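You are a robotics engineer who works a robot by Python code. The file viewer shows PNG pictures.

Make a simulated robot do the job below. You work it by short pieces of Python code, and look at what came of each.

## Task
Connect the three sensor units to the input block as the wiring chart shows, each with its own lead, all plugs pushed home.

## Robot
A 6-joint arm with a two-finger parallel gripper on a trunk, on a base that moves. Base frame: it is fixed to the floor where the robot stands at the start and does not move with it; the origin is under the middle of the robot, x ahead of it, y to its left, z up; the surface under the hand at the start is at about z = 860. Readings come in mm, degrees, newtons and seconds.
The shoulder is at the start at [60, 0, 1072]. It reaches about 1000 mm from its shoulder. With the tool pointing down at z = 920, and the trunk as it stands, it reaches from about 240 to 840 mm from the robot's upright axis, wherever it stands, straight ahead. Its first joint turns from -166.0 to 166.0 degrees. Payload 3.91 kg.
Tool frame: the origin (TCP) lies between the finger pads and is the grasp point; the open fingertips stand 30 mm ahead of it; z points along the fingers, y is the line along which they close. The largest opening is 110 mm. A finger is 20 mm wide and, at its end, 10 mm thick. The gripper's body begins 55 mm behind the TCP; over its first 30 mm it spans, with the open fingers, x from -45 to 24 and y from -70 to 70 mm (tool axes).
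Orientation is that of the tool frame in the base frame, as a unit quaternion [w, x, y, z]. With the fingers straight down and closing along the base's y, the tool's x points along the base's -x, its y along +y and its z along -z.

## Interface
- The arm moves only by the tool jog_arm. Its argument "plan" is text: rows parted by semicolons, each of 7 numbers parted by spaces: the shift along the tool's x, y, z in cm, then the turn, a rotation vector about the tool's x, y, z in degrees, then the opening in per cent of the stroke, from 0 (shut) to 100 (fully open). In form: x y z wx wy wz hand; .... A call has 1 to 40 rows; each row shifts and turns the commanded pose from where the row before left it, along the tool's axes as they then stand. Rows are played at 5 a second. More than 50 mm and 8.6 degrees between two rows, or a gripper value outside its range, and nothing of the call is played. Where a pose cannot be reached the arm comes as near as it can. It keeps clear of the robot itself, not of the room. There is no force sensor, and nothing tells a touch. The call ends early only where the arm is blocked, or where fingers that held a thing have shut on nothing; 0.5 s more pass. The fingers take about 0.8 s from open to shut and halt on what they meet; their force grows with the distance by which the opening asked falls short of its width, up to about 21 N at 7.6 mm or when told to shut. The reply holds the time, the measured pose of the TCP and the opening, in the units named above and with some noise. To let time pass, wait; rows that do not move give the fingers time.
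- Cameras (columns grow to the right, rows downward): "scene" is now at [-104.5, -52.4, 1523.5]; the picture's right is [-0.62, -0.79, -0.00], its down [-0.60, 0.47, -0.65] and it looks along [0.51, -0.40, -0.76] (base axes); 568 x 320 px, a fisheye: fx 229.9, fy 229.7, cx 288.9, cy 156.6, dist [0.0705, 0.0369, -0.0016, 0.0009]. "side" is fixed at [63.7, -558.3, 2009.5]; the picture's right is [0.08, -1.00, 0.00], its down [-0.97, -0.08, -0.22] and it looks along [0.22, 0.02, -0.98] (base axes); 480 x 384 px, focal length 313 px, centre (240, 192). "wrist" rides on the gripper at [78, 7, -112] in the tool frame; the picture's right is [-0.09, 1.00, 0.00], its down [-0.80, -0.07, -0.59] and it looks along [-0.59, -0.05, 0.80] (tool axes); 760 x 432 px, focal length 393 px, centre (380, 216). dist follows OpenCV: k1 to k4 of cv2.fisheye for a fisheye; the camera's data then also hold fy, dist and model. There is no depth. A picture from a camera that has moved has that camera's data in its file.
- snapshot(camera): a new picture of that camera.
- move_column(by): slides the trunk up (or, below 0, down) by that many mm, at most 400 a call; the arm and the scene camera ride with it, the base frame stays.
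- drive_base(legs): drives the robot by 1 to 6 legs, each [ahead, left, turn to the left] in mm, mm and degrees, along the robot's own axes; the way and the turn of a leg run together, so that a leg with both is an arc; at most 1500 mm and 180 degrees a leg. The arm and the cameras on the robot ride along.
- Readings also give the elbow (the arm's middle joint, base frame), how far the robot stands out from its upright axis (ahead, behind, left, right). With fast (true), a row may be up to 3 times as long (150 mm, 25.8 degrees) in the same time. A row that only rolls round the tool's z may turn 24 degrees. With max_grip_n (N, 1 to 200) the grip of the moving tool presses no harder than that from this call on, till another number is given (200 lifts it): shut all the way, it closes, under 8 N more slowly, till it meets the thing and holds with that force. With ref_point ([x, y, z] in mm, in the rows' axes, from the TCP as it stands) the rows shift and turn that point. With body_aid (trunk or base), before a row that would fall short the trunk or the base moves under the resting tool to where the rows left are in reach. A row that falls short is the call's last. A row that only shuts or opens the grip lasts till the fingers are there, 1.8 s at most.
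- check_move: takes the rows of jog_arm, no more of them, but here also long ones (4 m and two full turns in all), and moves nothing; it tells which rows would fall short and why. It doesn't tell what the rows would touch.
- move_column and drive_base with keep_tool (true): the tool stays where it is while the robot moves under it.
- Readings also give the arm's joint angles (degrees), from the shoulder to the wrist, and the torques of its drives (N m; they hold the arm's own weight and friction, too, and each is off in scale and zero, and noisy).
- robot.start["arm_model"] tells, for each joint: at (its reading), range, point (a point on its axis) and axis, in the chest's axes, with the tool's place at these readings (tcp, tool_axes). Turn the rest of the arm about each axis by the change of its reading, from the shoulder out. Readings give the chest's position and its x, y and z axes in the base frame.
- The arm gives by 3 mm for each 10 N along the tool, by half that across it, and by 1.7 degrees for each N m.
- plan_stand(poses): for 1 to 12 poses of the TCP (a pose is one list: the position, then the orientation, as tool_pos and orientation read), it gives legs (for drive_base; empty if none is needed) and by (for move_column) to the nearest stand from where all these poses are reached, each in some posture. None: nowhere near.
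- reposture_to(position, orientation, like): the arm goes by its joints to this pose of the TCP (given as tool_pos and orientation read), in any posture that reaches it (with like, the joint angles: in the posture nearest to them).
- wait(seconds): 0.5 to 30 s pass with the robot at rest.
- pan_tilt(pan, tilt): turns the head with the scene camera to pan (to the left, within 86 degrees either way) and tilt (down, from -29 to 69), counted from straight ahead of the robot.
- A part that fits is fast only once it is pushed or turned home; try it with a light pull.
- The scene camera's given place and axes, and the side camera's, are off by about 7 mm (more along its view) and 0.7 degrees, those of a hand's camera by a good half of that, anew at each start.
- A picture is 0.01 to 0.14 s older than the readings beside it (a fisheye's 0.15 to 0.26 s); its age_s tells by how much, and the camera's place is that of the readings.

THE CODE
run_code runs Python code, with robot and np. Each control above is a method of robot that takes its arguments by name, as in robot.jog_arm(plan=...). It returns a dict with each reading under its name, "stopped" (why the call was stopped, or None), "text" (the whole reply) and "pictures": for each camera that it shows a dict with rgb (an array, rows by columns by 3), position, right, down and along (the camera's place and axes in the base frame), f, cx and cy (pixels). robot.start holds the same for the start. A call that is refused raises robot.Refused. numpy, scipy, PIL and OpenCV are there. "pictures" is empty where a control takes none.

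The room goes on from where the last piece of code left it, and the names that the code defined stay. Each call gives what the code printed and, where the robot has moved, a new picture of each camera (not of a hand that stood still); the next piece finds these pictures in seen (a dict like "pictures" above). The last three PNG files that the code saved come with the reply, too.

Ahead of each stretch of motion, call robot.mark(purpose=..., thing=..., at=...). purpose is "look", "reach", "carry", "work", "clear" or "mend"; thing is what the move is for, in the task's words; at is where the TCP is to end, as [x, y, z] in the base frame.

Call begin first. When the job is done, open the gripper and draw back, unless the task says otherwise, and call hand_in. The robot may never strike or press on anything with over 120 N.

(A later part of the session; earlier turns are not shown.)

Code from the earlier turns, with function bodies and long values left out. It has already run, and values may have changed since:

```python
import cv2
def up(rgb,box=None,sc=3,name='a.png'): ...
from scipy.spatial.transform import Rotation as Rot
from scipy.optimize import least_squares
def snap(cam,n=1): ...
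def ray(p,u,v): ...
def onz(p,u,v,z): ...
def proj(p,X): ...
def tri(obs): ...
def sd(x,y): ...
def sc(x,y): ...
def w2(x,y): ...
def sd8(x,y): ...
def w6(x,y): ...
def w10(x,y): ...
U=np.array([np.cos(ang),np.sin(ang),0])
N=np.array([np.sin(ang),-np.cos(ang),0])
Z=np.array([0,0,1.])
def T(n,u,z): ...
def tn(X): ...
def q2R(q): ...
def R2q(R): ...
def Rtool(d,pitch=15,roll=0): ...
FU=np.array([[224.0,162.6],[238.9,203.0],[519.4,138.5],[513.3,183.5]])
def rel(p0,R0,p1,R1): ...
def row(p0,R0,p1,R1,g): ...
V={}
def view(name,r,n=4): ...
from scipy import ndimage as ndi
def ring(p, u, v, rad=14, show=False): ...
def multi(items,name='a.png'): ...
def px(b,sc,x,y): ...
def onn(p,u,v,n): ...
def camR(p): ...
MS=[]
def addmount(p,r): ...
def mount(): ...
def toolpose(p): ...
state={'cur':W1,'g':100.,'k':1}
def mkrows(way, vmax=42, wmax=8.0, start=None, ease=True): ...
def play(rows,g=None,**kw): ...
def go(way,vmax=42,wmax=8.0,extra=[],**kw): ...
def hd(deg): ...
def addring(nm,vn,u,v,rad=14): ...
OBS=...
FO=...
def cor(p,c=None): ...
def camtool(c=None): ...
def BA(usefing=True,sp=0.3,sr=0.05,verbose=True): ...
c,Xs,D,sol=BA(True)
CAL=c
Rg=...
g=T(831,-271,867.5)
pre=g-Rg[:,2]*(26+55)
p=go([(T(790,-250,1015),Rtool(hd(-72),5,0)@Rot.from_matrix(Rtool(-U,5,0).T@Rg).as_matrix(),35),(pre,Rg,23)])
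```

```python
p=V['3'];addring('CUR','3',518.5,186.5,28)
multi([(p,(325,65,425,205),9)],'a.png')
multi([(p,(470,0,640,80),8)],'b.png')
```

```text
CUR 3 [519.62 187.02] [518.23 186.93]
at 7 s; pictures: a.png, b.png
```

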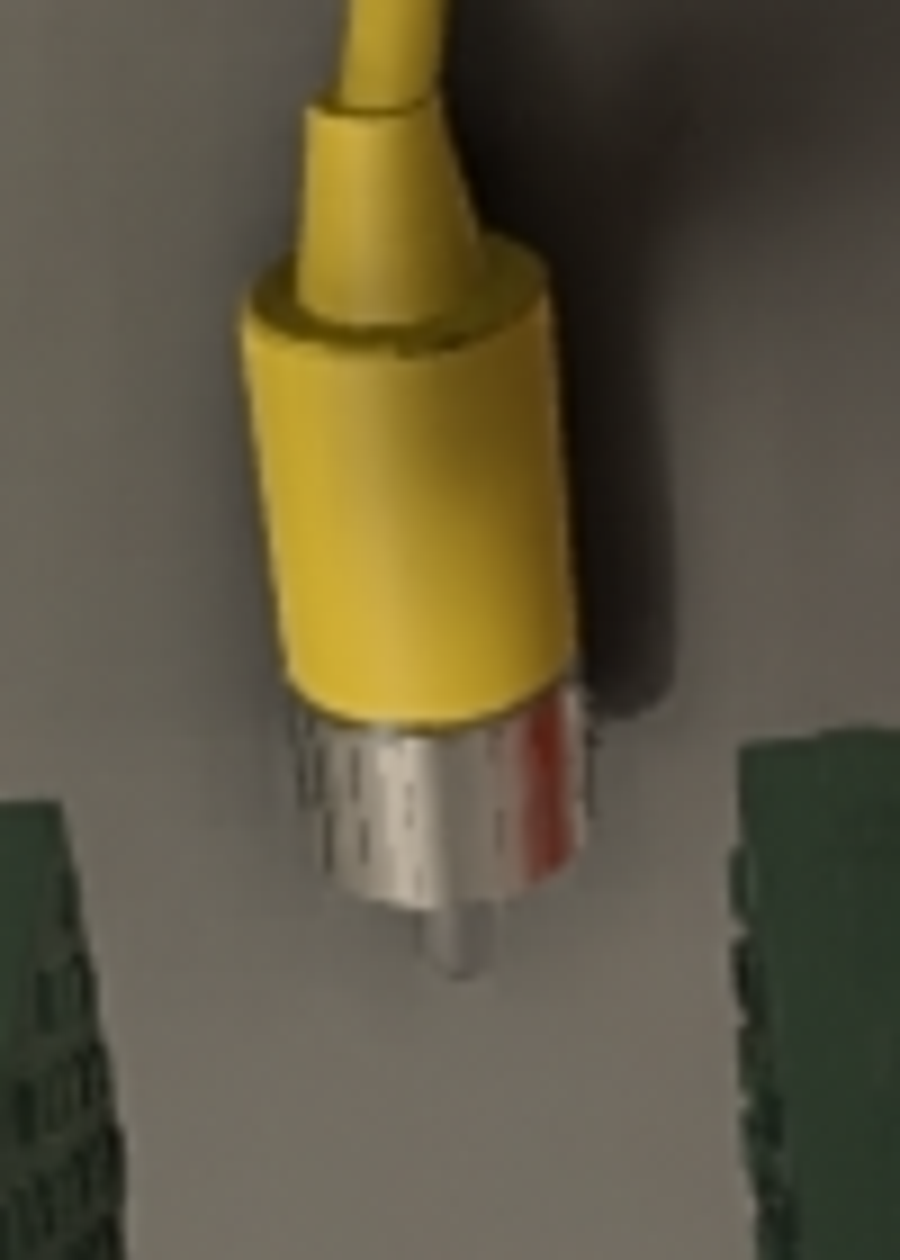

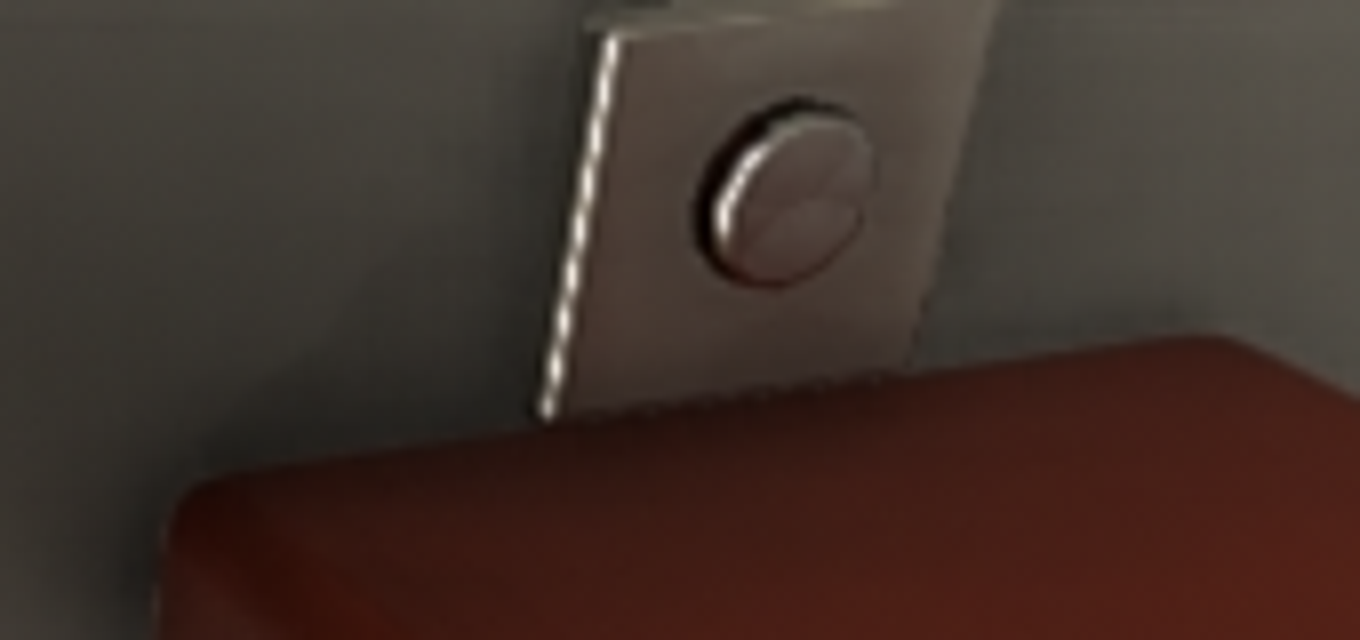

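```python
b=(325,65)
OBS+=[('yRrear','3',px(b,9,397,293)),('yRtip','3',px(b,9,462,978)),('yRboot','3',px(b,9,372,101)),('yRboot','2',px((322,175),12,1347-720,220)),
('screw','3',px((470,0),8,792,200)),('screw','2',px((320,220),10,982,282)),
('tabc','3',px((470,0),8,612,35)),('tabc','2',px((320,220),10,1020,178))]
FO.append((26.9,np.array([px(b,9,60,800),px(b,9,118,1215),px(b,9,740,747),px(b,9,760,1172)])))
CAL,Xs,D,sol=BA(True);print(D)
pc=cor(V['3'],CAL+D['3'])
z=Xs['yRrear'][2]
for nm,x,y in [('rearL',243,318),('rearR',551,272),('frontL',288,680),('frontR',579,640),('colL',300,770),('colR',597,740),('colfL',318,850),('colfR',590,820),('pinL',422,925),('pinR',497,918),('tip',462,978)]:
    print(nm,tn(onz(pc,*px(b,9,x,y),z)))
print('col',tn(onz(pc,1333/2,468/2,960)),'redtop',tn(onn(pc,1243/2,358/2,897)))
ct=camtool();print([onz(ct,*u,-55) for u in [(61,317),(668,279)]])
print([m[0] for m in MS])
```

```text
cal [ 2.45 -2.29  5.38  0.51  0.44 -0.06  1.    9.95] sd [0.32 0.29 0.75 0.1  0.11 0.09 0.19 0.11] chi2 45.21143930006853 dof 49
   CUR [ 891.24 -291.98  909.03] [0.5  1.25 1.32]
   P1 [894.21 125.76 906.29] [2.48 1.18 2.25]
   P3 [893.33  32.7  907.06] [2.92 1.32 2.9 ]
   P4 [894.16 -13.27 906.03] [2.08 1.26 2.22]
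   P5 [894.67 -59.65 905.45] [2.11 1.55 2.5 ]
   P6 [ 894.82 -106.04  905.21] [2.03 1.86 2.66]
   blkBR [ 896.23 -134.26  857.07] [2.54 3.24 4.25]
   gRboot [ 724.21 -384.66  866.76] [1.3  2.87 4.17]
   gRrear [ 722.64 -392.59  869.99] [1.33 2.81 4.  ]
   pLboot [633.98 245.24 864.89] [2.72 1.17 3.3 ]
   pLrear [635.64 254.13 865.39] [2.78 1.2  3.31]
   redBR [ 889.74 -330.75  865.59] [1.29 7.46 8.13]
   screw [ 927.29 -237.29  864.45] [0.93 2.98 4.2 ]
   tabc [ 914.59 -227.16  863.87] [0.83 2.34 3.73]
   yRboot [ 829.99 -246.04  868.17] [0.53 0.8  1.83]
   yRrear [ 830.27 -256.69  867.39] [0.53 0.78 1.61]
   yRtip [ 829.57 -299.65  868.64] [0.67 0.89 1.52]
{'0': array([-0.03, -0.05, -0.02,  0.01, -0.01,  0.02]), '1': array([ 0.06,  0.03, -0.05, -0.01,  0.01, -0.02]), '2': array([ 0.12, -0.04,  0.06,  0.01,  0.02,  0.01]), '3': array([-0.01,  0.09,  0.04, -0.01, -0.  ,  0.  ])}
rearL [ 822.   -256.76  867.39]
rearR [ 838.56 -256.75  867.39]
frontL [ 821.71 -278.47  867.39]
frontR [ 838.52 -278.81  867.39]
colL [ 821.67 -284.4   867.39]
colR [ 839.12 -285.5   867.39]
colfL [ 822.07 -289.93  867.39]
colfR [ 838.34 -290.84  867.39]
pinL [ 827.66 -296.29  867.39]
pinR [ 832.22 -296.65  867.39]
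tip [ 829.71 -300.56  867.39]
col [ 922.39 -282.4   960.  ] redtop [ 897.   -254.37  958.59]
[array([ 22.4 , -56.28, -55.  ]), array([ 22.51,  56.  , -55.  ])]
[array([  78.58,    5.9 , -111.06]), array([  77.45,    6.62, -110.75]), array([  78.31,    6.52, -109.73]), array([  78.66,    7.14, -110.04])]
at 7 s; pictures: none, as the robot has not moved
```

```python
g=T(830.1,-268.7,867.6)
tgt=g-Rg[:,2]*26.3
p=go([(tgt,Rg,23)],vmax=25,extra=['0 0 0 0 0 0 0'])
up(p['rgb'],(290,100,460,290),7,'a.png')
```

```text
view 4 t 9.2 stopped None tcp [ 827.69 -267.68  894.53] read [ 827.86 -267.42  894.6 ] open 15.5 
  q [46.9, 60.3, 0.0, 61.5, -2.2, 48.9, 69.1] tau [0.14, -27.65, -0.55, -6.96, -0.73, -0.14, 0.01] chest z 1071.2
  rows 5 err [ 1.24 -1.27  0.98] [ 0.19 -0.13 -0.04]
at 9 s; pictures: scene, wrist, side, a.png
```

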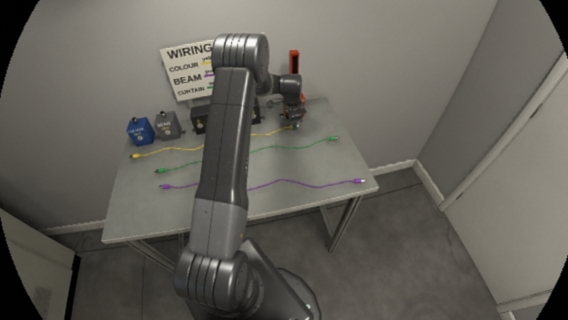

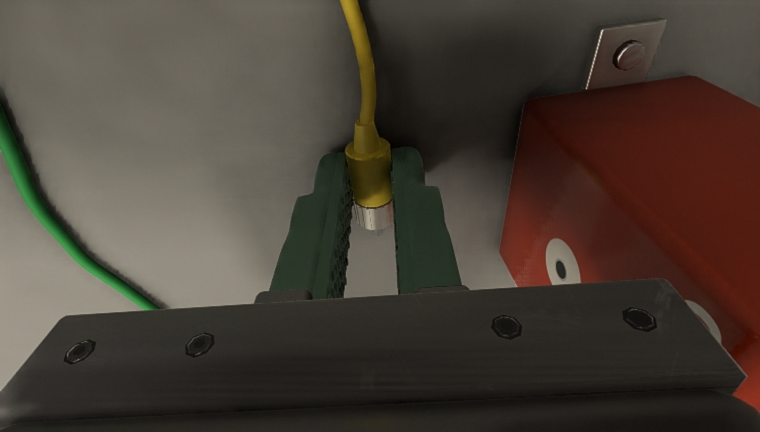

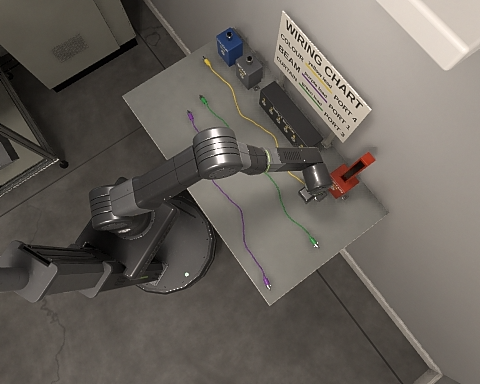

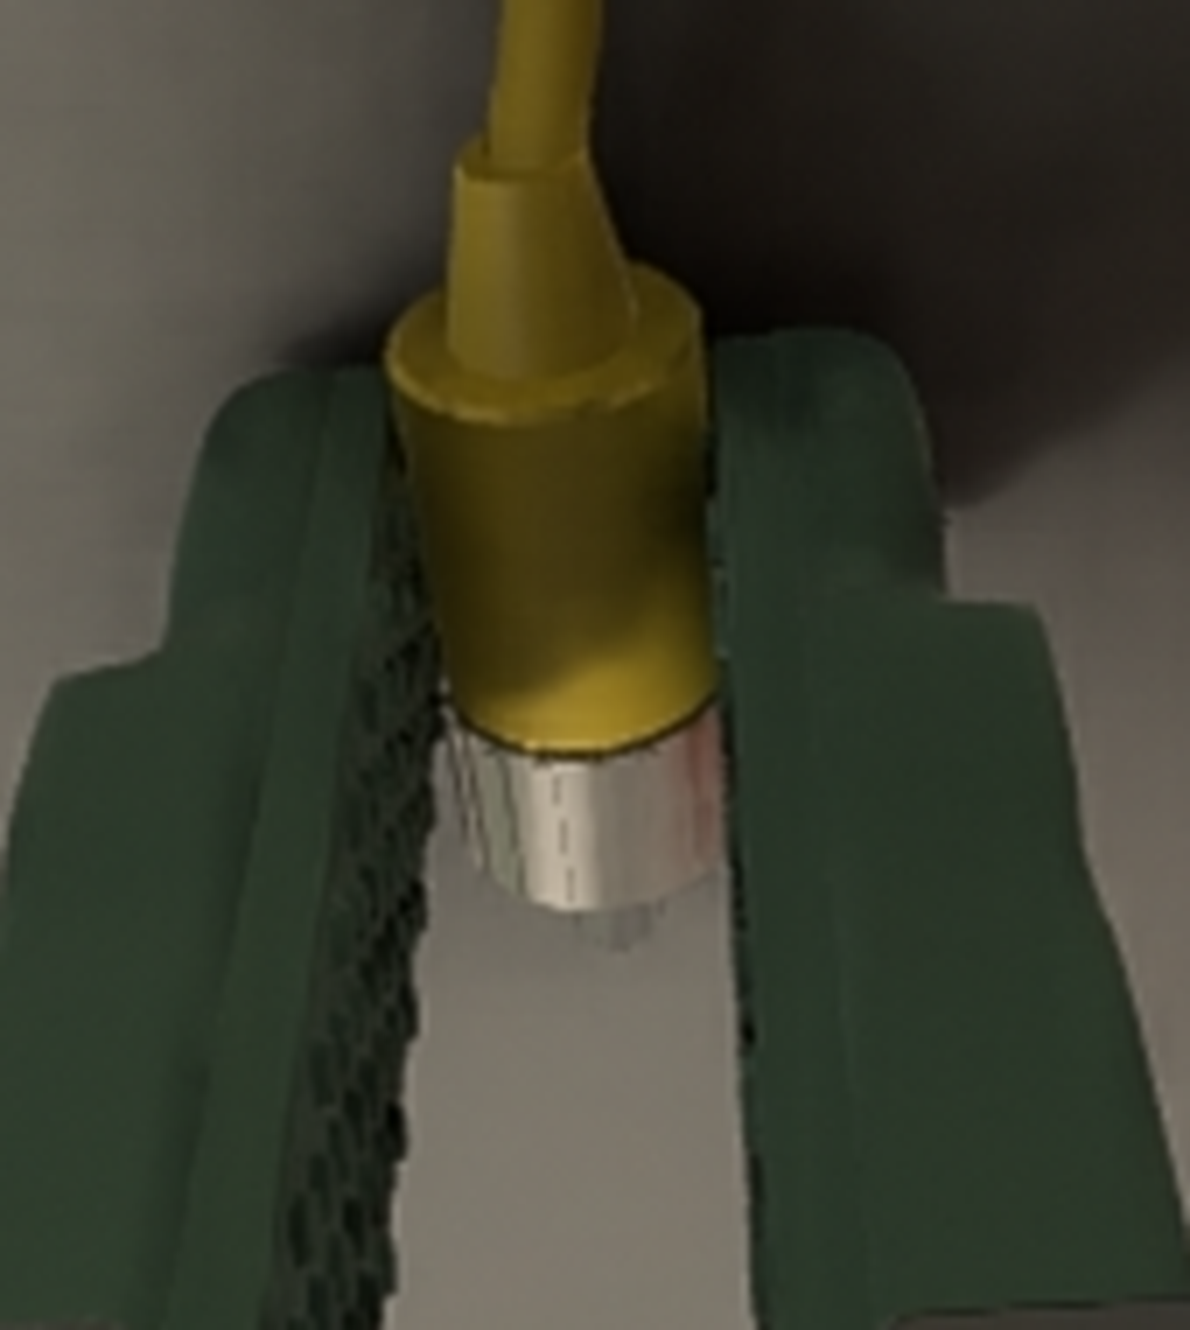

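```python
b=(290,100);p=V['4']
def hole(p,u,v,rad):
    x0=int(u-rad);y0=int(v-rad);sub=p['rgb'][y0:int(v+rad)+1,x0:int(u+rad)+1].mean(2).astype(np.float32);k=6
    g=cv2.resize(sub,None,fx=k,fy=k,interpolation=cv2.INTER_CUBIC);i,j=int((v-y0)*k),int((u-x0)*k)
    m=g<(g[i,j]+np.percentile(g,80))/2;lab,n=ndi.label(m);cy,cx=ndi.center_of_mass(lab==lab[i,j])
    return np.array([x0+(cx+.5)/k,y0+(cy+.5)/k])
h=hole(p,561,269,14);print(h);OBS.append(('CUR','4',h))
OBS.append(('yRrear','4',px(b,7,545,337)))
CAL,Xs,D,sol=BA(True)
ct=camtool()
def cylw(cam,a,b_,r):
    o,d1=ray(cam,*a);o,d2=ray(cam,*b_);half=np.arccos(d1@d2)/2;m=d1+d2;m/=np.linalg.norm(m);return o+m*r/np.tan(half)
for r_ in (8,8.25,8.5):
    print(r_,'rear',cylw(ct,px(b,7,386,358),px(b,7,703,318),r_),'front',cylw(ct,px(b,7,452,700),px(b,7,719,665),r_),
      'v3',tn(cylw(cor(V['3']),px((325,65),9,243,318),px((325,65),9,551,272),r_)),'v4',tn(cylw(cor(V['4']),px(b,7,386,358),px(b,7,703,318),r_)))
pos,R=toolpose(p);print('in tool',R.T@(Xs['yRrear']-pos),R.T@(Xs['yRtip']-pos),R.T@(onz(cor(p),*px(b,7,622,950),Xs['yRrear'][2])-pos))
```

```text
[560.89 269.75]
cal [ 2.56 -2.46  5.2   0.46  0.42 -0.03  1.02  9.96] sd [0.31 0.26 0.74 0.09 0.11 0.09 0.19 0.11] chi2 51.031990805074436 dof 53
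   CUR [ 891.34 -292.18  909.25] [0.45 0.91 0.9 ]
   P1 [894.53 125.65 906.59] [2.37 1.15 2.23]
   P3 [893.74  32.65 907.1 ] [2.85 1.29 2.89]
   P4 [894.37 -13.43 906.28] [1.96 1.21 2.18]
   P5 [894.84 -59.81 905.71] [1.98 1.47 2.44]
   P6 [ 895.01 -106.23  905.4 ] [1.91 1.78 2.59]
   blkBR [ 896.51 -134.45  857.16] [2.44 3.19 4.19]
   gRboot [ 724.18 -384.77  866.87] [1.25 2.86 4.15]
   gRrear [ 722.6  -392.7   870.11] [1.28 2.8  3.98]
   pLboot [634.4  245.44 864.86] [2.66 1.16 3.29]
   pLrear [636.06 254.35 865.36] [2.72 1.19 3.3 ]
   redBR [ 889.65 -330.87  866.02] [1.26 7.41 8.03]
   screw [ 927.38 -237.5   864.81] [0.81 2.78 3.86]
   tabc [ 914.72 -227.38  864.16] [0.73 2.2  3.45]
   yRboot [ 830.2  -246.25  868.22] [0.5  0.76 1.68]
   yRrear [ 830.98 -257.28  866.64] [0.5  0.63 1.28]
   yRtip [ 829.72 -299.89  868.73] [0.62 0.82 1.35]
8 rear [15.54  0.26 20.82] front [-12.6   -0.39  32.2 ] v3 [ 829.83 -254.11  872.97] v4 [ 830.95 -254.06  872.64]
8.25 rear [13.63 -0.01 24.74] front [-15.39  -0.68  36.48] v3 [ 830.32 -256.51  867.56] v4 [ 831.19 -256.32  868.9 ]
8.5 rear [11.71 -0.28 28.67] front [-18.19  -0.97  40.76] v3 [ 830.82 -258.91  862.15] v4 [ 831.43 -258.58  865.16]
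in tool [12.86 -0.52 27.03] [-29.78  -1.51  28.61] [-32.28   0.1   31.17]
at 9 s; pictures: none, as the robot has not moved
```

```python
TIP=np.array([-30.3,0,29.8])
Ri=Rtool(N,5,0)
def fl(x): return [float(v) for v in x]
S4=T(893,-13.4,908)
robot.mark(purpose='carry',thing='yellow lead plug to port 4',at=fl(S4-Ri@TIP))
GP=np.array([0,0,27.])
def wp(n,u,z,yaw,pitch=5,roll=0,g=0):
    R=Rtool(hd(yaw),pitch,roll);return (T(n,u,z)-R@GP,R,g)
p=go([wp(818,-258,910,-86,5,7),wp(795,-130,935,-42,5,3),wp(822,-25,920,-5),(S4-22*N+5*Z-Ri@TIP,Ri,0)],vmax=32,wmax=7)
up(p['rgb'],None,2,'a.png')
```

```text
view 5 t 13.2 stopped None tcp [836.14 -12.73 940.89] read [837.12 -13.67 940.7 ] open 15.4 
  q [24.4, 50.6, 0.0, 72.4, -0.1, 51.6, 0.0] tau [0.58, -24.24, -0.57, -7.09, -0.71, 0.03, -0.01] chest z 1070.7
  rows 16 err [-2.08  0.67  0.84] [ 0.08 -0.43 -0.01]
at 13 s; pictures: scene, wrist, side, a.png
```

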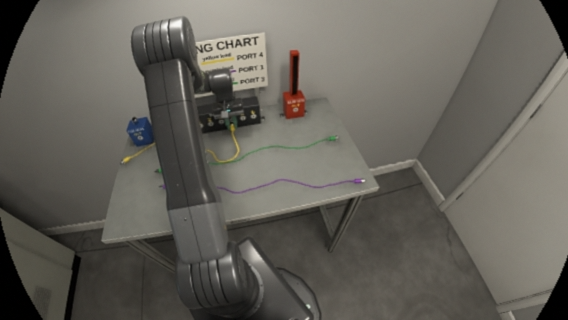

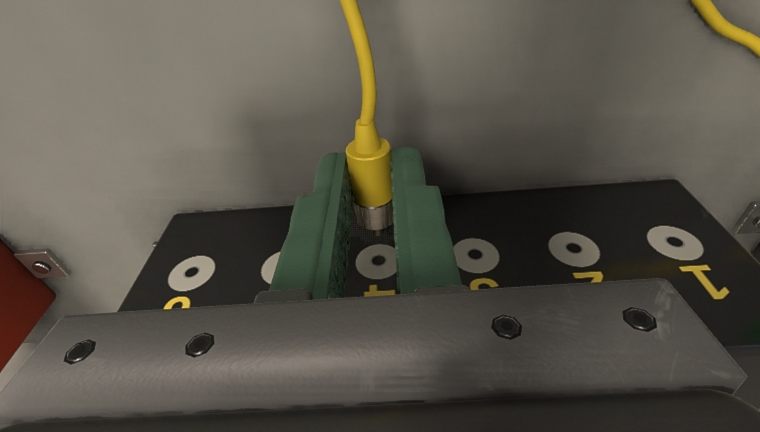

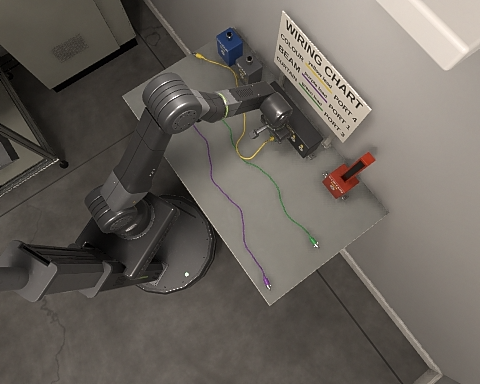

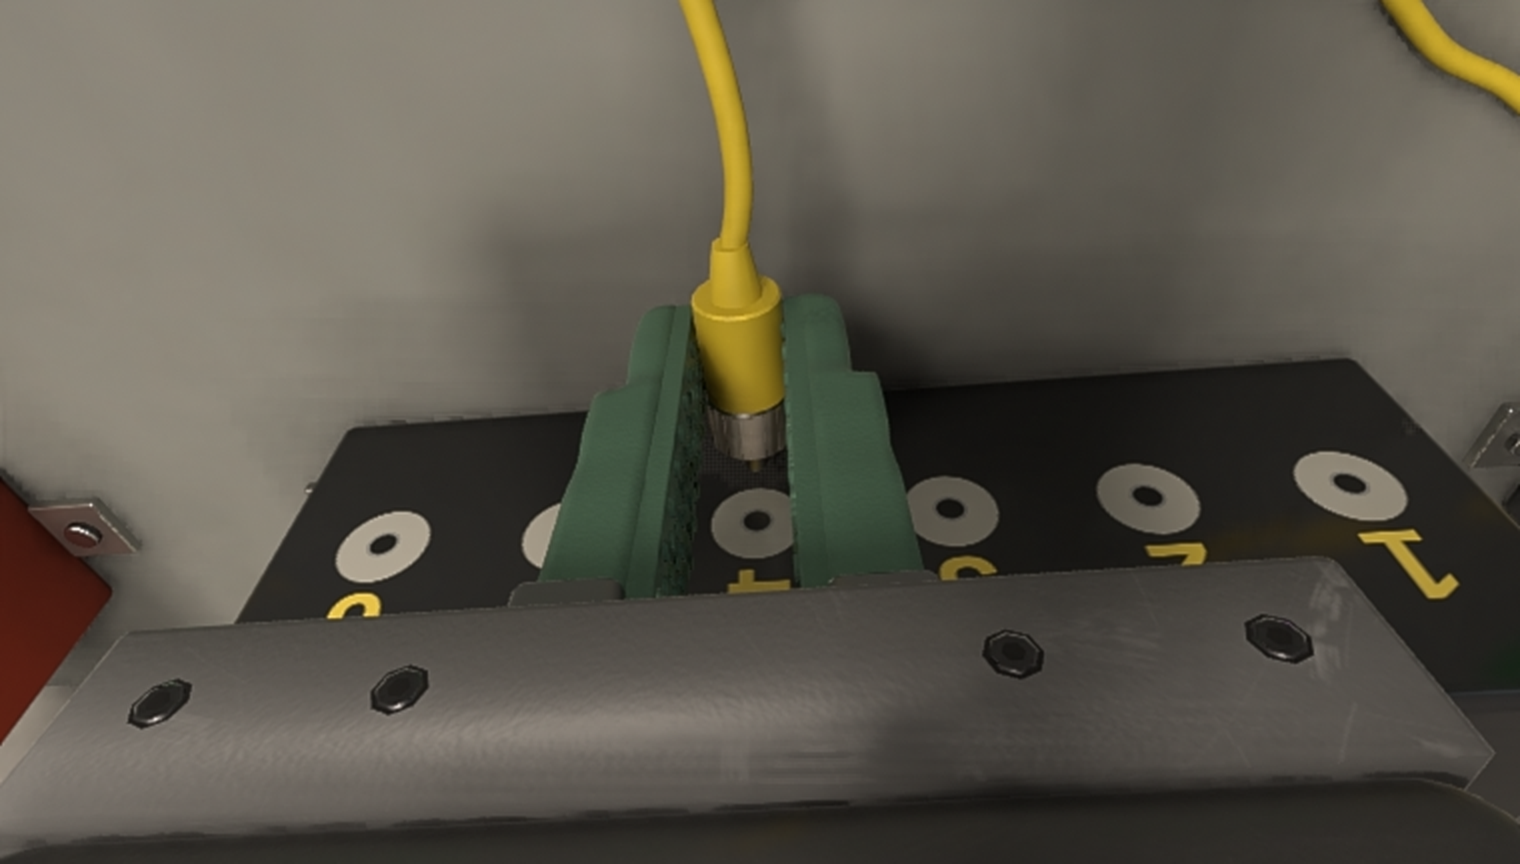

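```python
p=V['5']
for nm,u,v in [('P6',191.5,272),('P4',378.5,260),('P3',475,254),('P2',574,248),('P1',674.5,242)]:
    h=hole(p,u,v,12);print(nm,h);OBS.append((nm,'5',h))
OBS.append(('screw','5',np.array([41,268.])))
OBS=[o for o in OBS if not (o[0]=='yRrear' and o[1]=='4')]
CAL,Xs,D,sol=BA(True);print(D)
C5=snap('scene',12);S5=snap('side',12)
multi([(C5,(195,28,275,98),10),(S5,(300,80,375,150),10)],'a.png')
p5=snap('wrist',10)
multi([(V['4'],(335,110,415,290),7),(p5,(335,110,415,290),7)],'b.png')
```

```text
P6 [191.67 272.2 ]
P4 [378.54 260.5 ]
P3 [475.13 254.38]
P2 [573.83 248.18]
P1 [674.91 241.87]
cal [ 2.44 -2.07  5.31  0.55  0.41 -0.1   1.05  9.96] sd [0.21 0.21 0.62 0.07 0.07 0.07 0.17 0.11] chi2 54.51372875122207 dof 62
   CUR [ 890.32 -291.1   910.23] [0.34 0.79 0.74]
   P1 [890.15 123.34 910.45] [0.78 0.61 0.91]
   P2 [890.16  77.42 910.39] [2.11 0.91 1.9 ]
   P3 [891.08  31.75 909.5 ] [1.02 0.82 1.27]
   P4 [890.58 -14.46 909.97] [0.56 0.71 0.97]
   P5 [890.69 -60.4  909.82] [0.72 0.8  1.14]
   P6 [ 890.06 -106.28  910.39] [0.33 0.63 0.79]
   blkBR [ 891.75 -134.28  862.53] [1.65 2.69 3.21]
   gRboot [ 724.62 -385.31  865.9 ] [1.08 2.8  4.06]
   gRrear [ 723.05 -393.25  869.19] [1.11 2.75 3.89]
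   pLboot [632.84 242.35 868.17] [2.22 0.87 2.87]
   pLrear [634.47 251.17 868.68] [2.28 0.89 2.88]
   redBR [ 891.12 -331.48  863.97] [1.24 7.33 7.95]
   screw [ 925.65 -236.67  866.38] [0.38 0.86 1.09]
   tabc [ 913.46 -226.77  865.35] [0.68 2.02 3.19]
   yRboot [ 829.59 -245.76  869.06] [0.44 0.69 1.56]
   yRrear [ 829.89 -256.45  868.11] [0.4  0.65 1.27]
   yRtip [ 829.21 -299.32  869.3 ] [0.49 0.74 1.18]
{'0': array([-0.21, -0.08, -0.15,  0.02, -0.08,  0.02]), '1': array([ 0.16,  0.01, -0.07, -0.01,  0.05, -0.02]), '2': array([ 0.29,  0.01, -0.11,  0.  ,  0.07,  0.01]), '3': array([-0.11,  0.14,  0.05, -0.01, -0.01, -0.  ]), '4': array([-0.08, -0.09,  0.05,  0.01, -0.01, -0.  ]), '5': array([-0.07,  0.02,  0.22, -0.  , -0.  , -0.01])}
at 13 s; pictures: a.png, b.png
```

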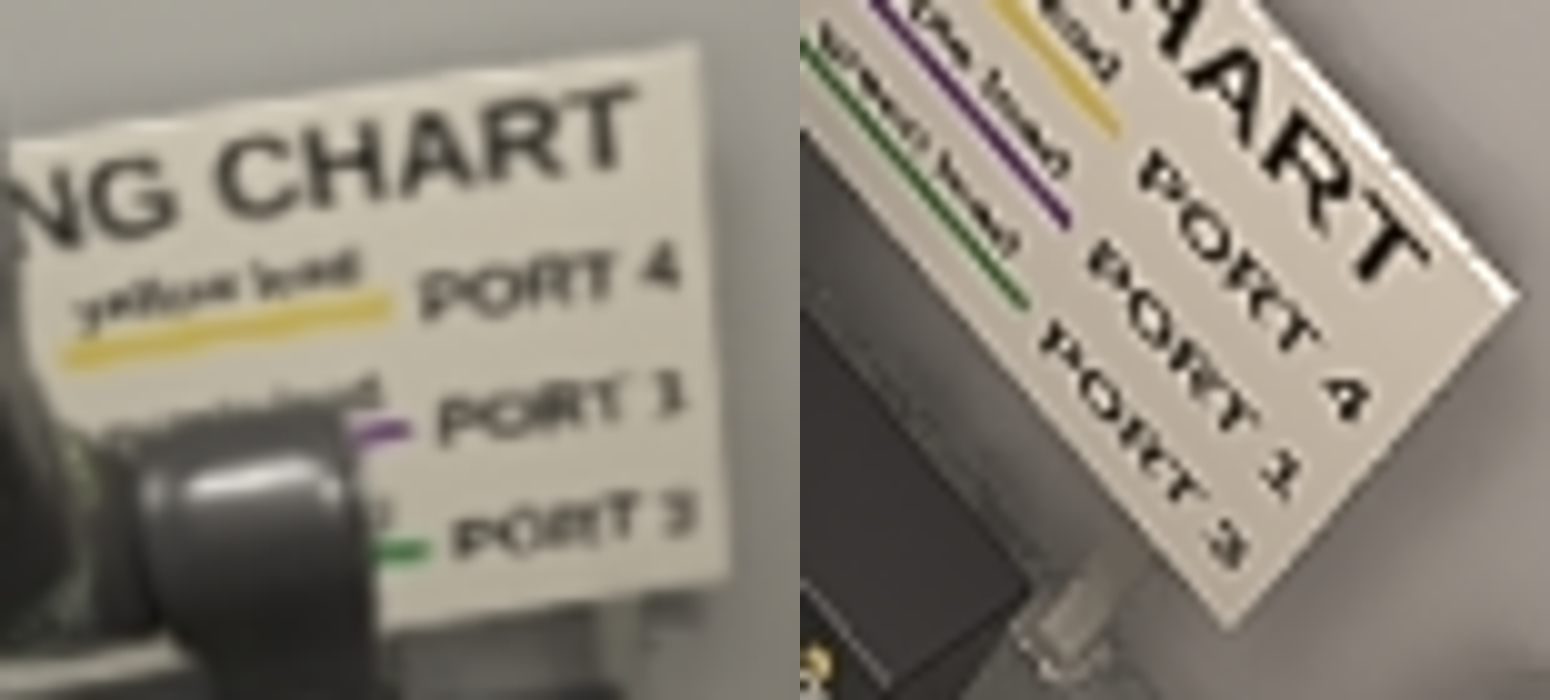

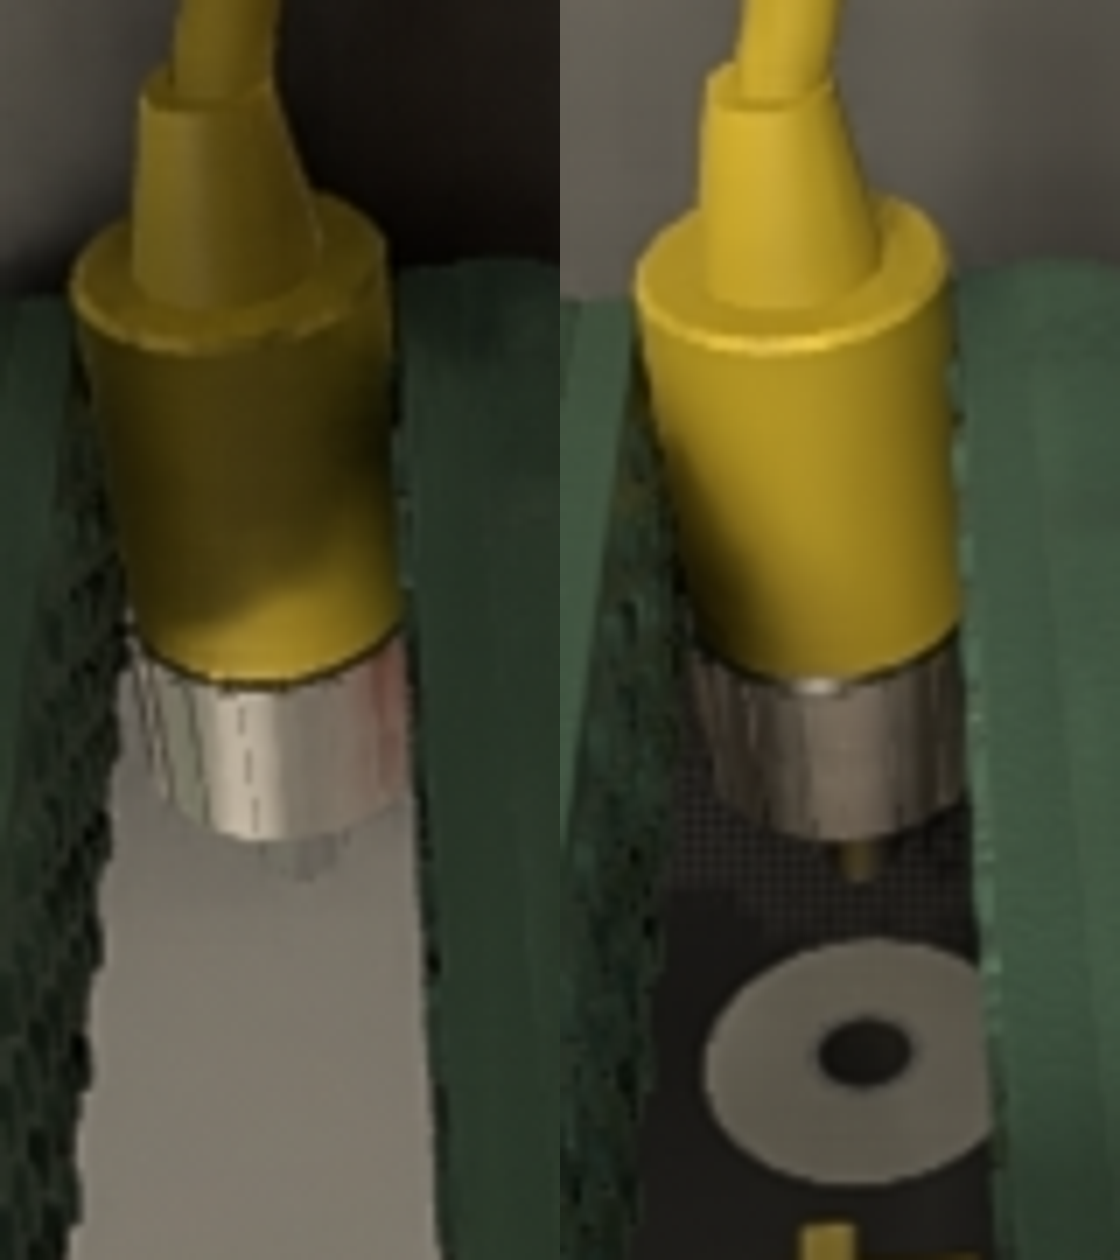

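```python
ct=camtool();tippx=px((335,110),7,862-560,884)
print(onz(ct,*tippx,29.3),cylw(ct,px((335,110),7,635-560,287),px((335,110),7,950-560,247),8.3))
TIP=np.array([-30.2,onz(ct,*tippx,29.3)[1],29.3])
NF=890.3
S4=onn(cor(V['5']),378.54,260.5,NF);print(tn(S4))
def tipnow():
    pos,R=toolpose(state['cur']);return pos+R@TIP
print(tn(tipnow()))
p=go([(S4-3.5*N-Ri@TIP,Ri,0)],vmax=10)
print(tn(tipnow()-S4),proj(cor(p),S4))
multi([(p,(335,170,425,290),9)],'a.png')
```

```text
[-31.04  -0.09  29.3 ] [12.91  0.02 26.27]
[890.3  -14.36 910.23]
[868.97 -12.85 914.58]
view 6 t 14.3 stopped None tcp [856.2  -15.3  936.78] read [854.85 -15.43 935.6 ] open 15.4 
  q [24.6, 53.0, 0.0, 68.0, 0.1, 54.1, -0.4] tau [-0.54, -25.4, -0.54, -6.65, -0.73, -0.06, 0.06] chest z 1070.7
  rows 4 err [ 2.04 -1.03 -0.01] [0.03 0.25 0.  ]
[-1.57 -1.04 -0.15] [380.58 236.75]
at 14 s; pictures: scene, wrist, side, a.png
```

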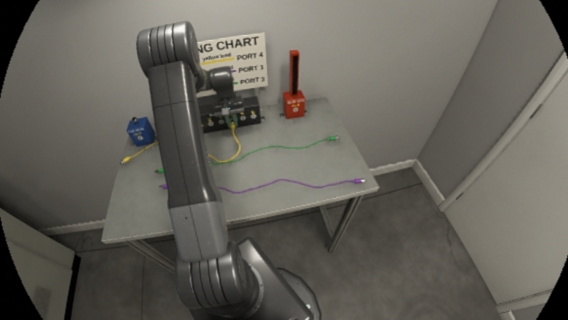

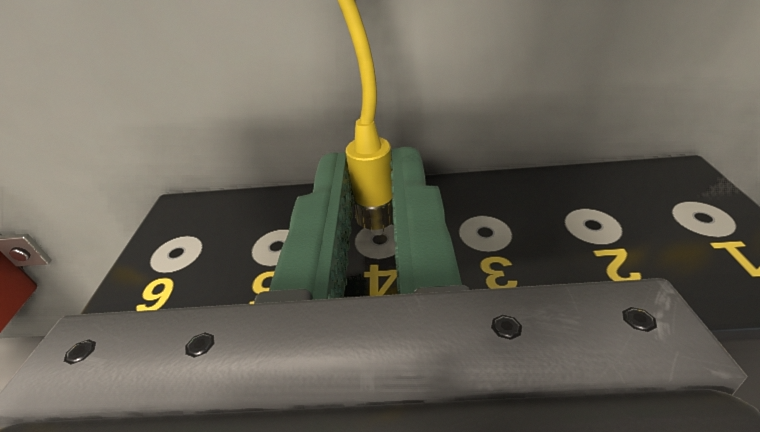

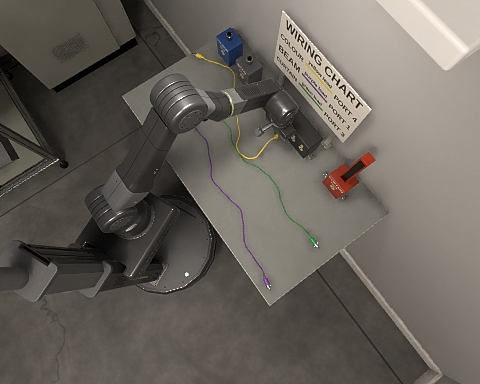

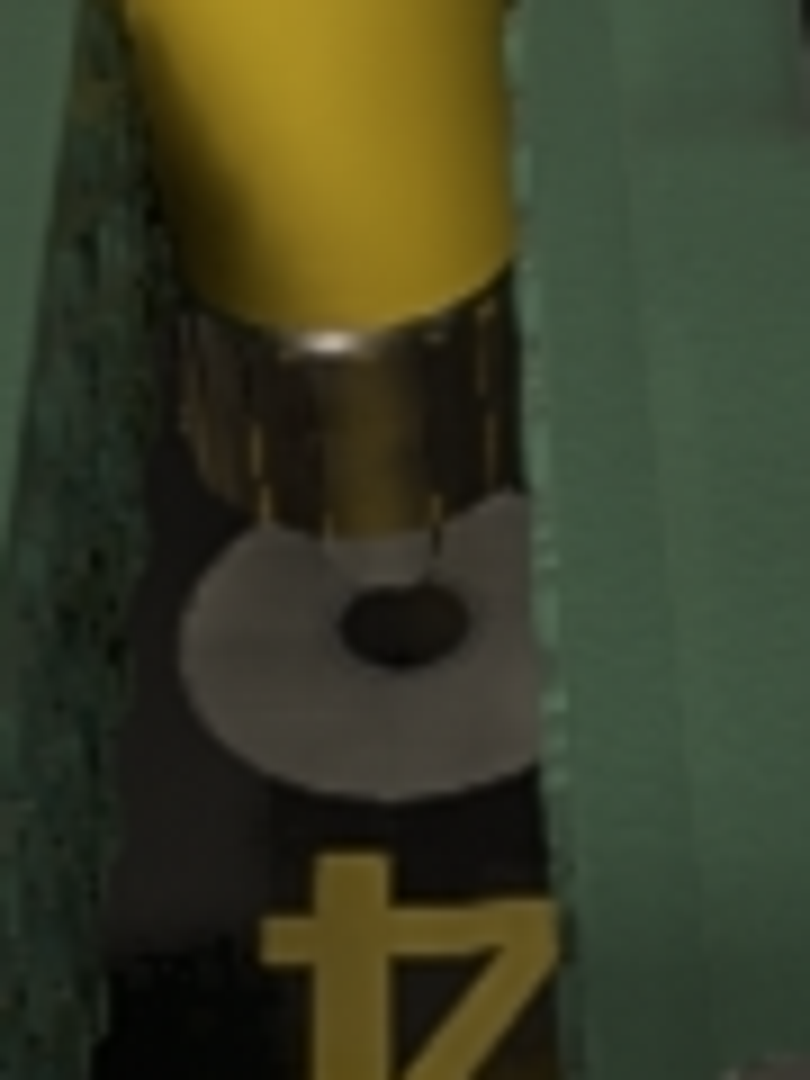

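```python
p=V['6']
for nm,u,v in [('P6',176,253),('P3',485,232),('P2',593.5,225.5),('P1',703.5,218)]:
    h=hole(p,u,v,12);print(nm,h);OBS.append((nm,'6',h))
OBS.append(('P4','6',px((335,170),9,404,622)))
def rowfit(vn,sp=46.):
    ob=[(int(n_[1]),uv) for n_,v_,uv in OBS if v_==vn and n_[0]=='P'];ct=camtool()
    def pts(x):
        d=np.array([x[3],1,x[4]]);d/=np.linalg.norm(d);return {k:x[:3]+d*sp*(4-k) for k in range(1,7)}
    s_=least_squares(lambda x:np.concatenate([proj(ct,pts(x)[k])-uv for k,uv in ob]),[-40,0,30,0,0])
    print('rowfit',vn,s_.x[:3],'yaw,roll deg',np.degrees(s_.x[3:]),'res',np.abs(s_.fun).max());return pts(s_.x)
CAL,Xs,D,sol=BA(True,0.5,0.12);print(D)
a=rowfit('5');b_=rowfit('6')
pos5,R5=toolpose(V['5']);print('commanded',R5.T@(S4-3.5*N-Ri@TIP-pos5),np.degrees(Rot.from_matrix(R5.T@Ri).as_rotvec()))
ct=camtool()
print(onz(ct,*tippx,29.3),cylw(ct,px((335,110),7,635-560,287),px((335,110),7,950-560,247),8.3))
for vn,f in (('5',a),('6',b_)):
  for k,rad in ((6,32),(2,34),(1,38)):
    uv=proj(ct,f[k]);_,_,c_=ring(V[vn],*uv,rad);nt=np.array([-np.cos(np.radians(5)),0,np.sin(np.radians(5))]);zt=np.cross(nt,[0,1,0])
    q=[]
    for e in c_[::5]:
        o,d=ray(ct,*e);x=o+d*((f[k]-o)@nt)/(d@nt)-f[k];q.append([x[1],x@zt])
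    q=np.array(q);print(vn,k,q.min(0),q.max(0),q.max(0)-q.min(0))
```

```text
P6 [176.31 253.02]
P3 [485.31 232.35]
P2 [593.13 225.16]
P1 [703.63 217.8 ]
cal [ 2.45 -2.59  5.4   0.48  0.39 -0.07  1.02  9.96] sd [0.33 0.32 0.68 0.11 0.11 0.09 0.18 0.11] chi2 50.08342630096167 dof 72
   CUR [ 890.53 -291.24  909.83] [0.44 1.02 0.96]
   P1 [890.92 123.38 910.1 ] [0.82 0.7  1.04]
   P2 [891.02  77.49 909.92] [1.36 0.76 1.41]
   P3 [890.85  31.43 910.03] [0.98 0.81 1.28]
   P4 [890.5  -14.59 910.25] [0.56 0.72 1.  ]
   P5 [890.52 -60.52 910.19] [0.75 0.82 1.18]
   P6 [ 890.43 -106.46  910.29] [0.41 0.66 0.86]
   blkBR [ 891.79 -134.39  862.71] [1.67 2.72 3.25]
   gRboot [ 724.86 -385.59  865.  ] [1.19 3.07 4.41]
   gRrear [ 723.27 -393.53  868.29] [1.22 3.02 4.25]
   pLboot [633.24 242.43 867.99] [2.32 0.92 3.01]
   pLrear [634.88 251.25 868.5 ] [2.38 0.95 3.03]
   redBR [ 891.92 -331.97  862.93] [1.31 7.57 8.2 ]
   screw [ 925.56 -236.57  866.58] [0.5  1.02 1.28]
   tabc [ 913.3  -226.67  865.61] [0.75 2.1  3.26]
   yRboot [ 829.69 -245.7   868.88] [0.51 0.81 1.65]
   yRrear [ 829.99 -256.42  867.91] [0.48 0.76 1.37]
   yRtip [ 829.29 -299.32  869.1 ] [0.57 0.86 1.29]
{'0': array([-0.1 , -0.01, -0.11,  0.04, -0.1 , -0.  ]), '1': array([ 0.11, -0.03, -0.03, -0.01,  0.05, -0.02]), '2': array([ 0.23,  0.02, -0.02,  0.02,  0.1 ,  0.05]), '3': array([-0.03,  0.18,  0.02, -0.03, -0.01, -0.01]), '4': array([-0.04, -0.03,  0.02,  0.  , -0.01, -0.  ]), '5': array([-0.05,  0.33,  0.53, -0.06, -0.03, -0.01]), '6': array([ 0.02, -0.41, -0.36,  0.07,  0.04,  0.02])}
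rowfit 5 [-50.94  -1.62  35.54] yaw,roll deg [-0.09 -0.09] res 0.04093156345152238
rowfit 6 [-32.89   0.52  29.36] yaw,roll deg [-0.1   0.04] res 0.22604662067394088
commanded [-17.8   -1.53   5.61] [-0.07  0.41  0.02]
[-31.06  -0.1   29.3 ] [12.86  0.04 26.39]
5 6 [-10.95 -11.1 ] [11.37 11.78] [22.32 22.87]
5 2 [-11.12 -11.07] [11.   11.79] [22.12 22.87]
5 1 [-11.46 -11.13] [10.81 11.56] [22.27 22.69]
6 6 [-10.83 -10.73] [11.48 11.62] [22.31 22.35]
6 2 [-11.16 -10.88] [10.92 11.63] [22.08 22.51]
6 1 [-11.51 -10.84] [10.71 11.67] [22.22 22.51]
at 14 s; pictures: none, as the robot has not moved
```

```python
def rr(dn,du,dz,g=0,R=None):
    d=(Ri if R is None else R).T@T(dn,du,dz)/10;return '%.4f %.4f %.4f 0 0 0 %g'%(*d,g)
robot.mark(purpose='work',thing='yellow lead plug into port 4',at=fl(S4+10*N-Ri@TIP))
p=play([rr(1.5,0.6,0.15),rr(2,0,0),rr(3,0,0),rr(3,0,0),rr(3,0,0),rr(2,0,0)])
def autorow(p,vn,ks,guess):
    for k in ks:
        uv=proj(camtool(),guess[k])
        x0,y0=int(uv[0]-9),int(uv[1]-9);g=cv2.GaussianBlur(p['rgb'].mean(2).astype(np.float32),(0,0),2.5)[y0:y0+19,x0:x0+19]
        i,j=np.unravel_index(g.argmin(),g.shape);h=hole(p,x0+j+.5,y0+i+.5,12);OBS.append(('P%d'%k,vn,h))
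    return rowfit(vn)
def guessrow(p):
    pos,R=toolpose(p);return {k:R.T@(T(890.6,-14.5+46*(4-k),910.1)-pos) for k in range(1,7)}
f=autorow(p,str(state['k']),[1,2,3,6],guessrow(p))
multi([(V['6'],(335,110,425,290),7),(p,(335,110,425,290),7)],'a.png')
```

```text
view 7 t 15.8 stopped None tcp [865.68 -14.38 936.26] read [864.46 -14.97 937.2 ] open 15.4 
  q [24.6, 54.5, 0.0, 64.9, 0.1, 56.4, -0.4] tau [-0.52, -25.92, -0.51, -12.09, -0.96, -3.0, -0.02] chest z 1072.0
rowfit 7 [-23.8    0.16  28.91] yaw,roll deg [-0.08  0.06] res 0.014880091843792798
at 16 s; pictures: scene, wrist, side, a.png
```

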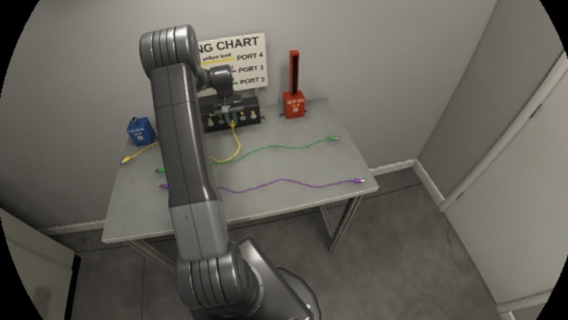

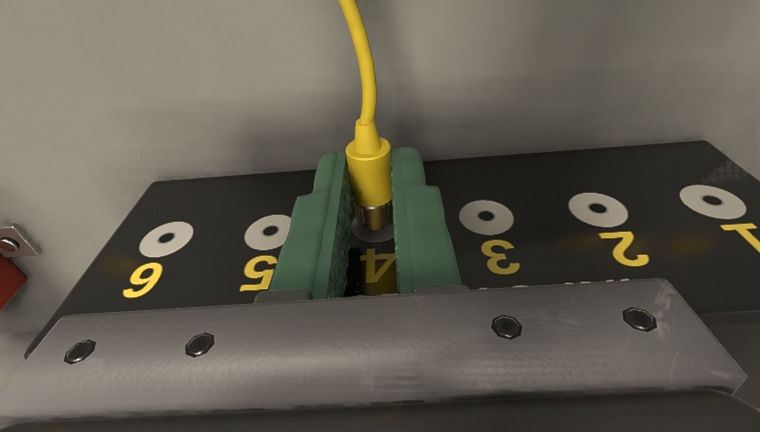

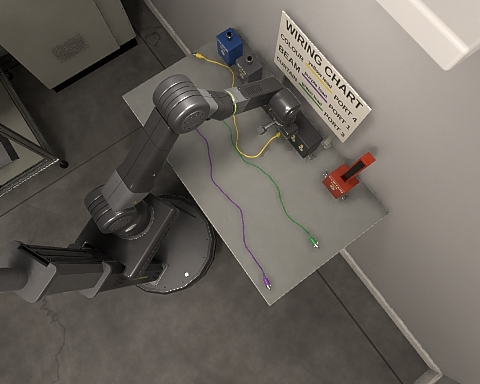

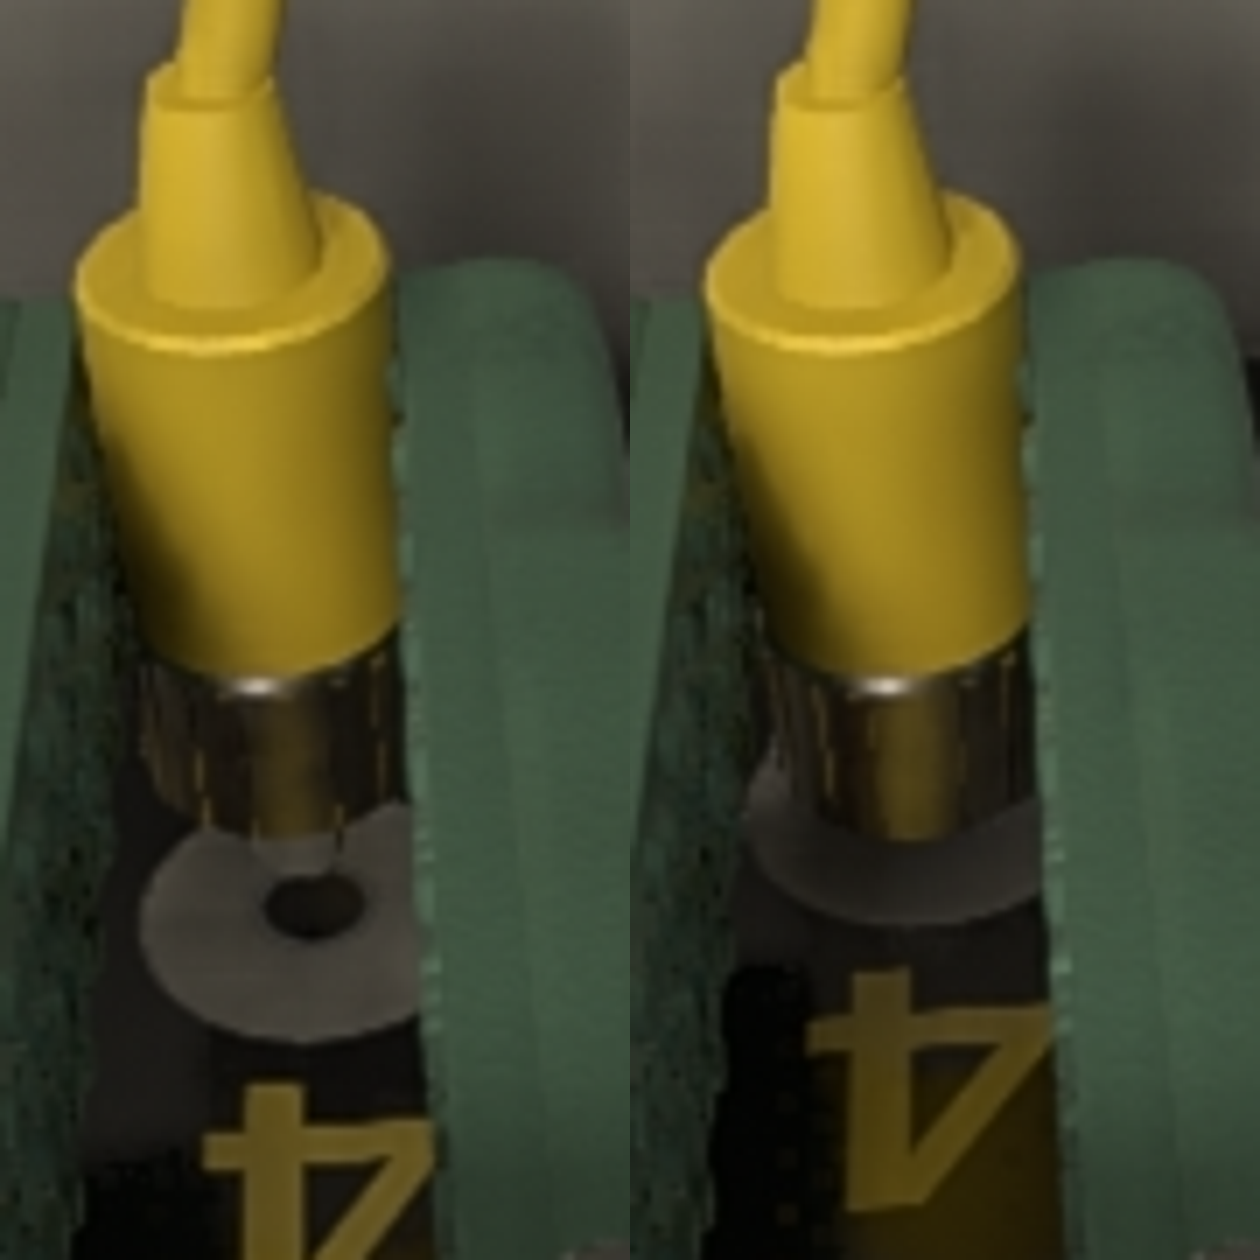

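```python
print(onz(camtool(),374.3,230.3,20.1))
p=play([rr(2,0.1,0),rr(2,0,0)])
f=autorow(p,str(state['k']),[1,2,3,6],guessrow(p))
multi([(V['7'],(335,110,425,290),7),(p,(335,110,425,290),7)],'a.png')
```

```text
[-20.48  -0.64  20.1 ]
view 8 t 16.4 stopped None tcp [868.23 -14.99 937.68] read [869.32 -14.53 936.5 ] open 15.4 
  q [24.5, 54.9, 0.0, 64.2, -0.1, 56.7, -0.1] tau [-0.92, -25.87, -0.56, -12.13, -0.7, -2.87, -0.04] chest z 1071.9
rowfit 8 [-19.8    0.07  28.42] yaw,roll deg [ 0.04 -0.06] res 0.012542849464608707
at 16 s; pictures: scene, wrist, side, a.png
```

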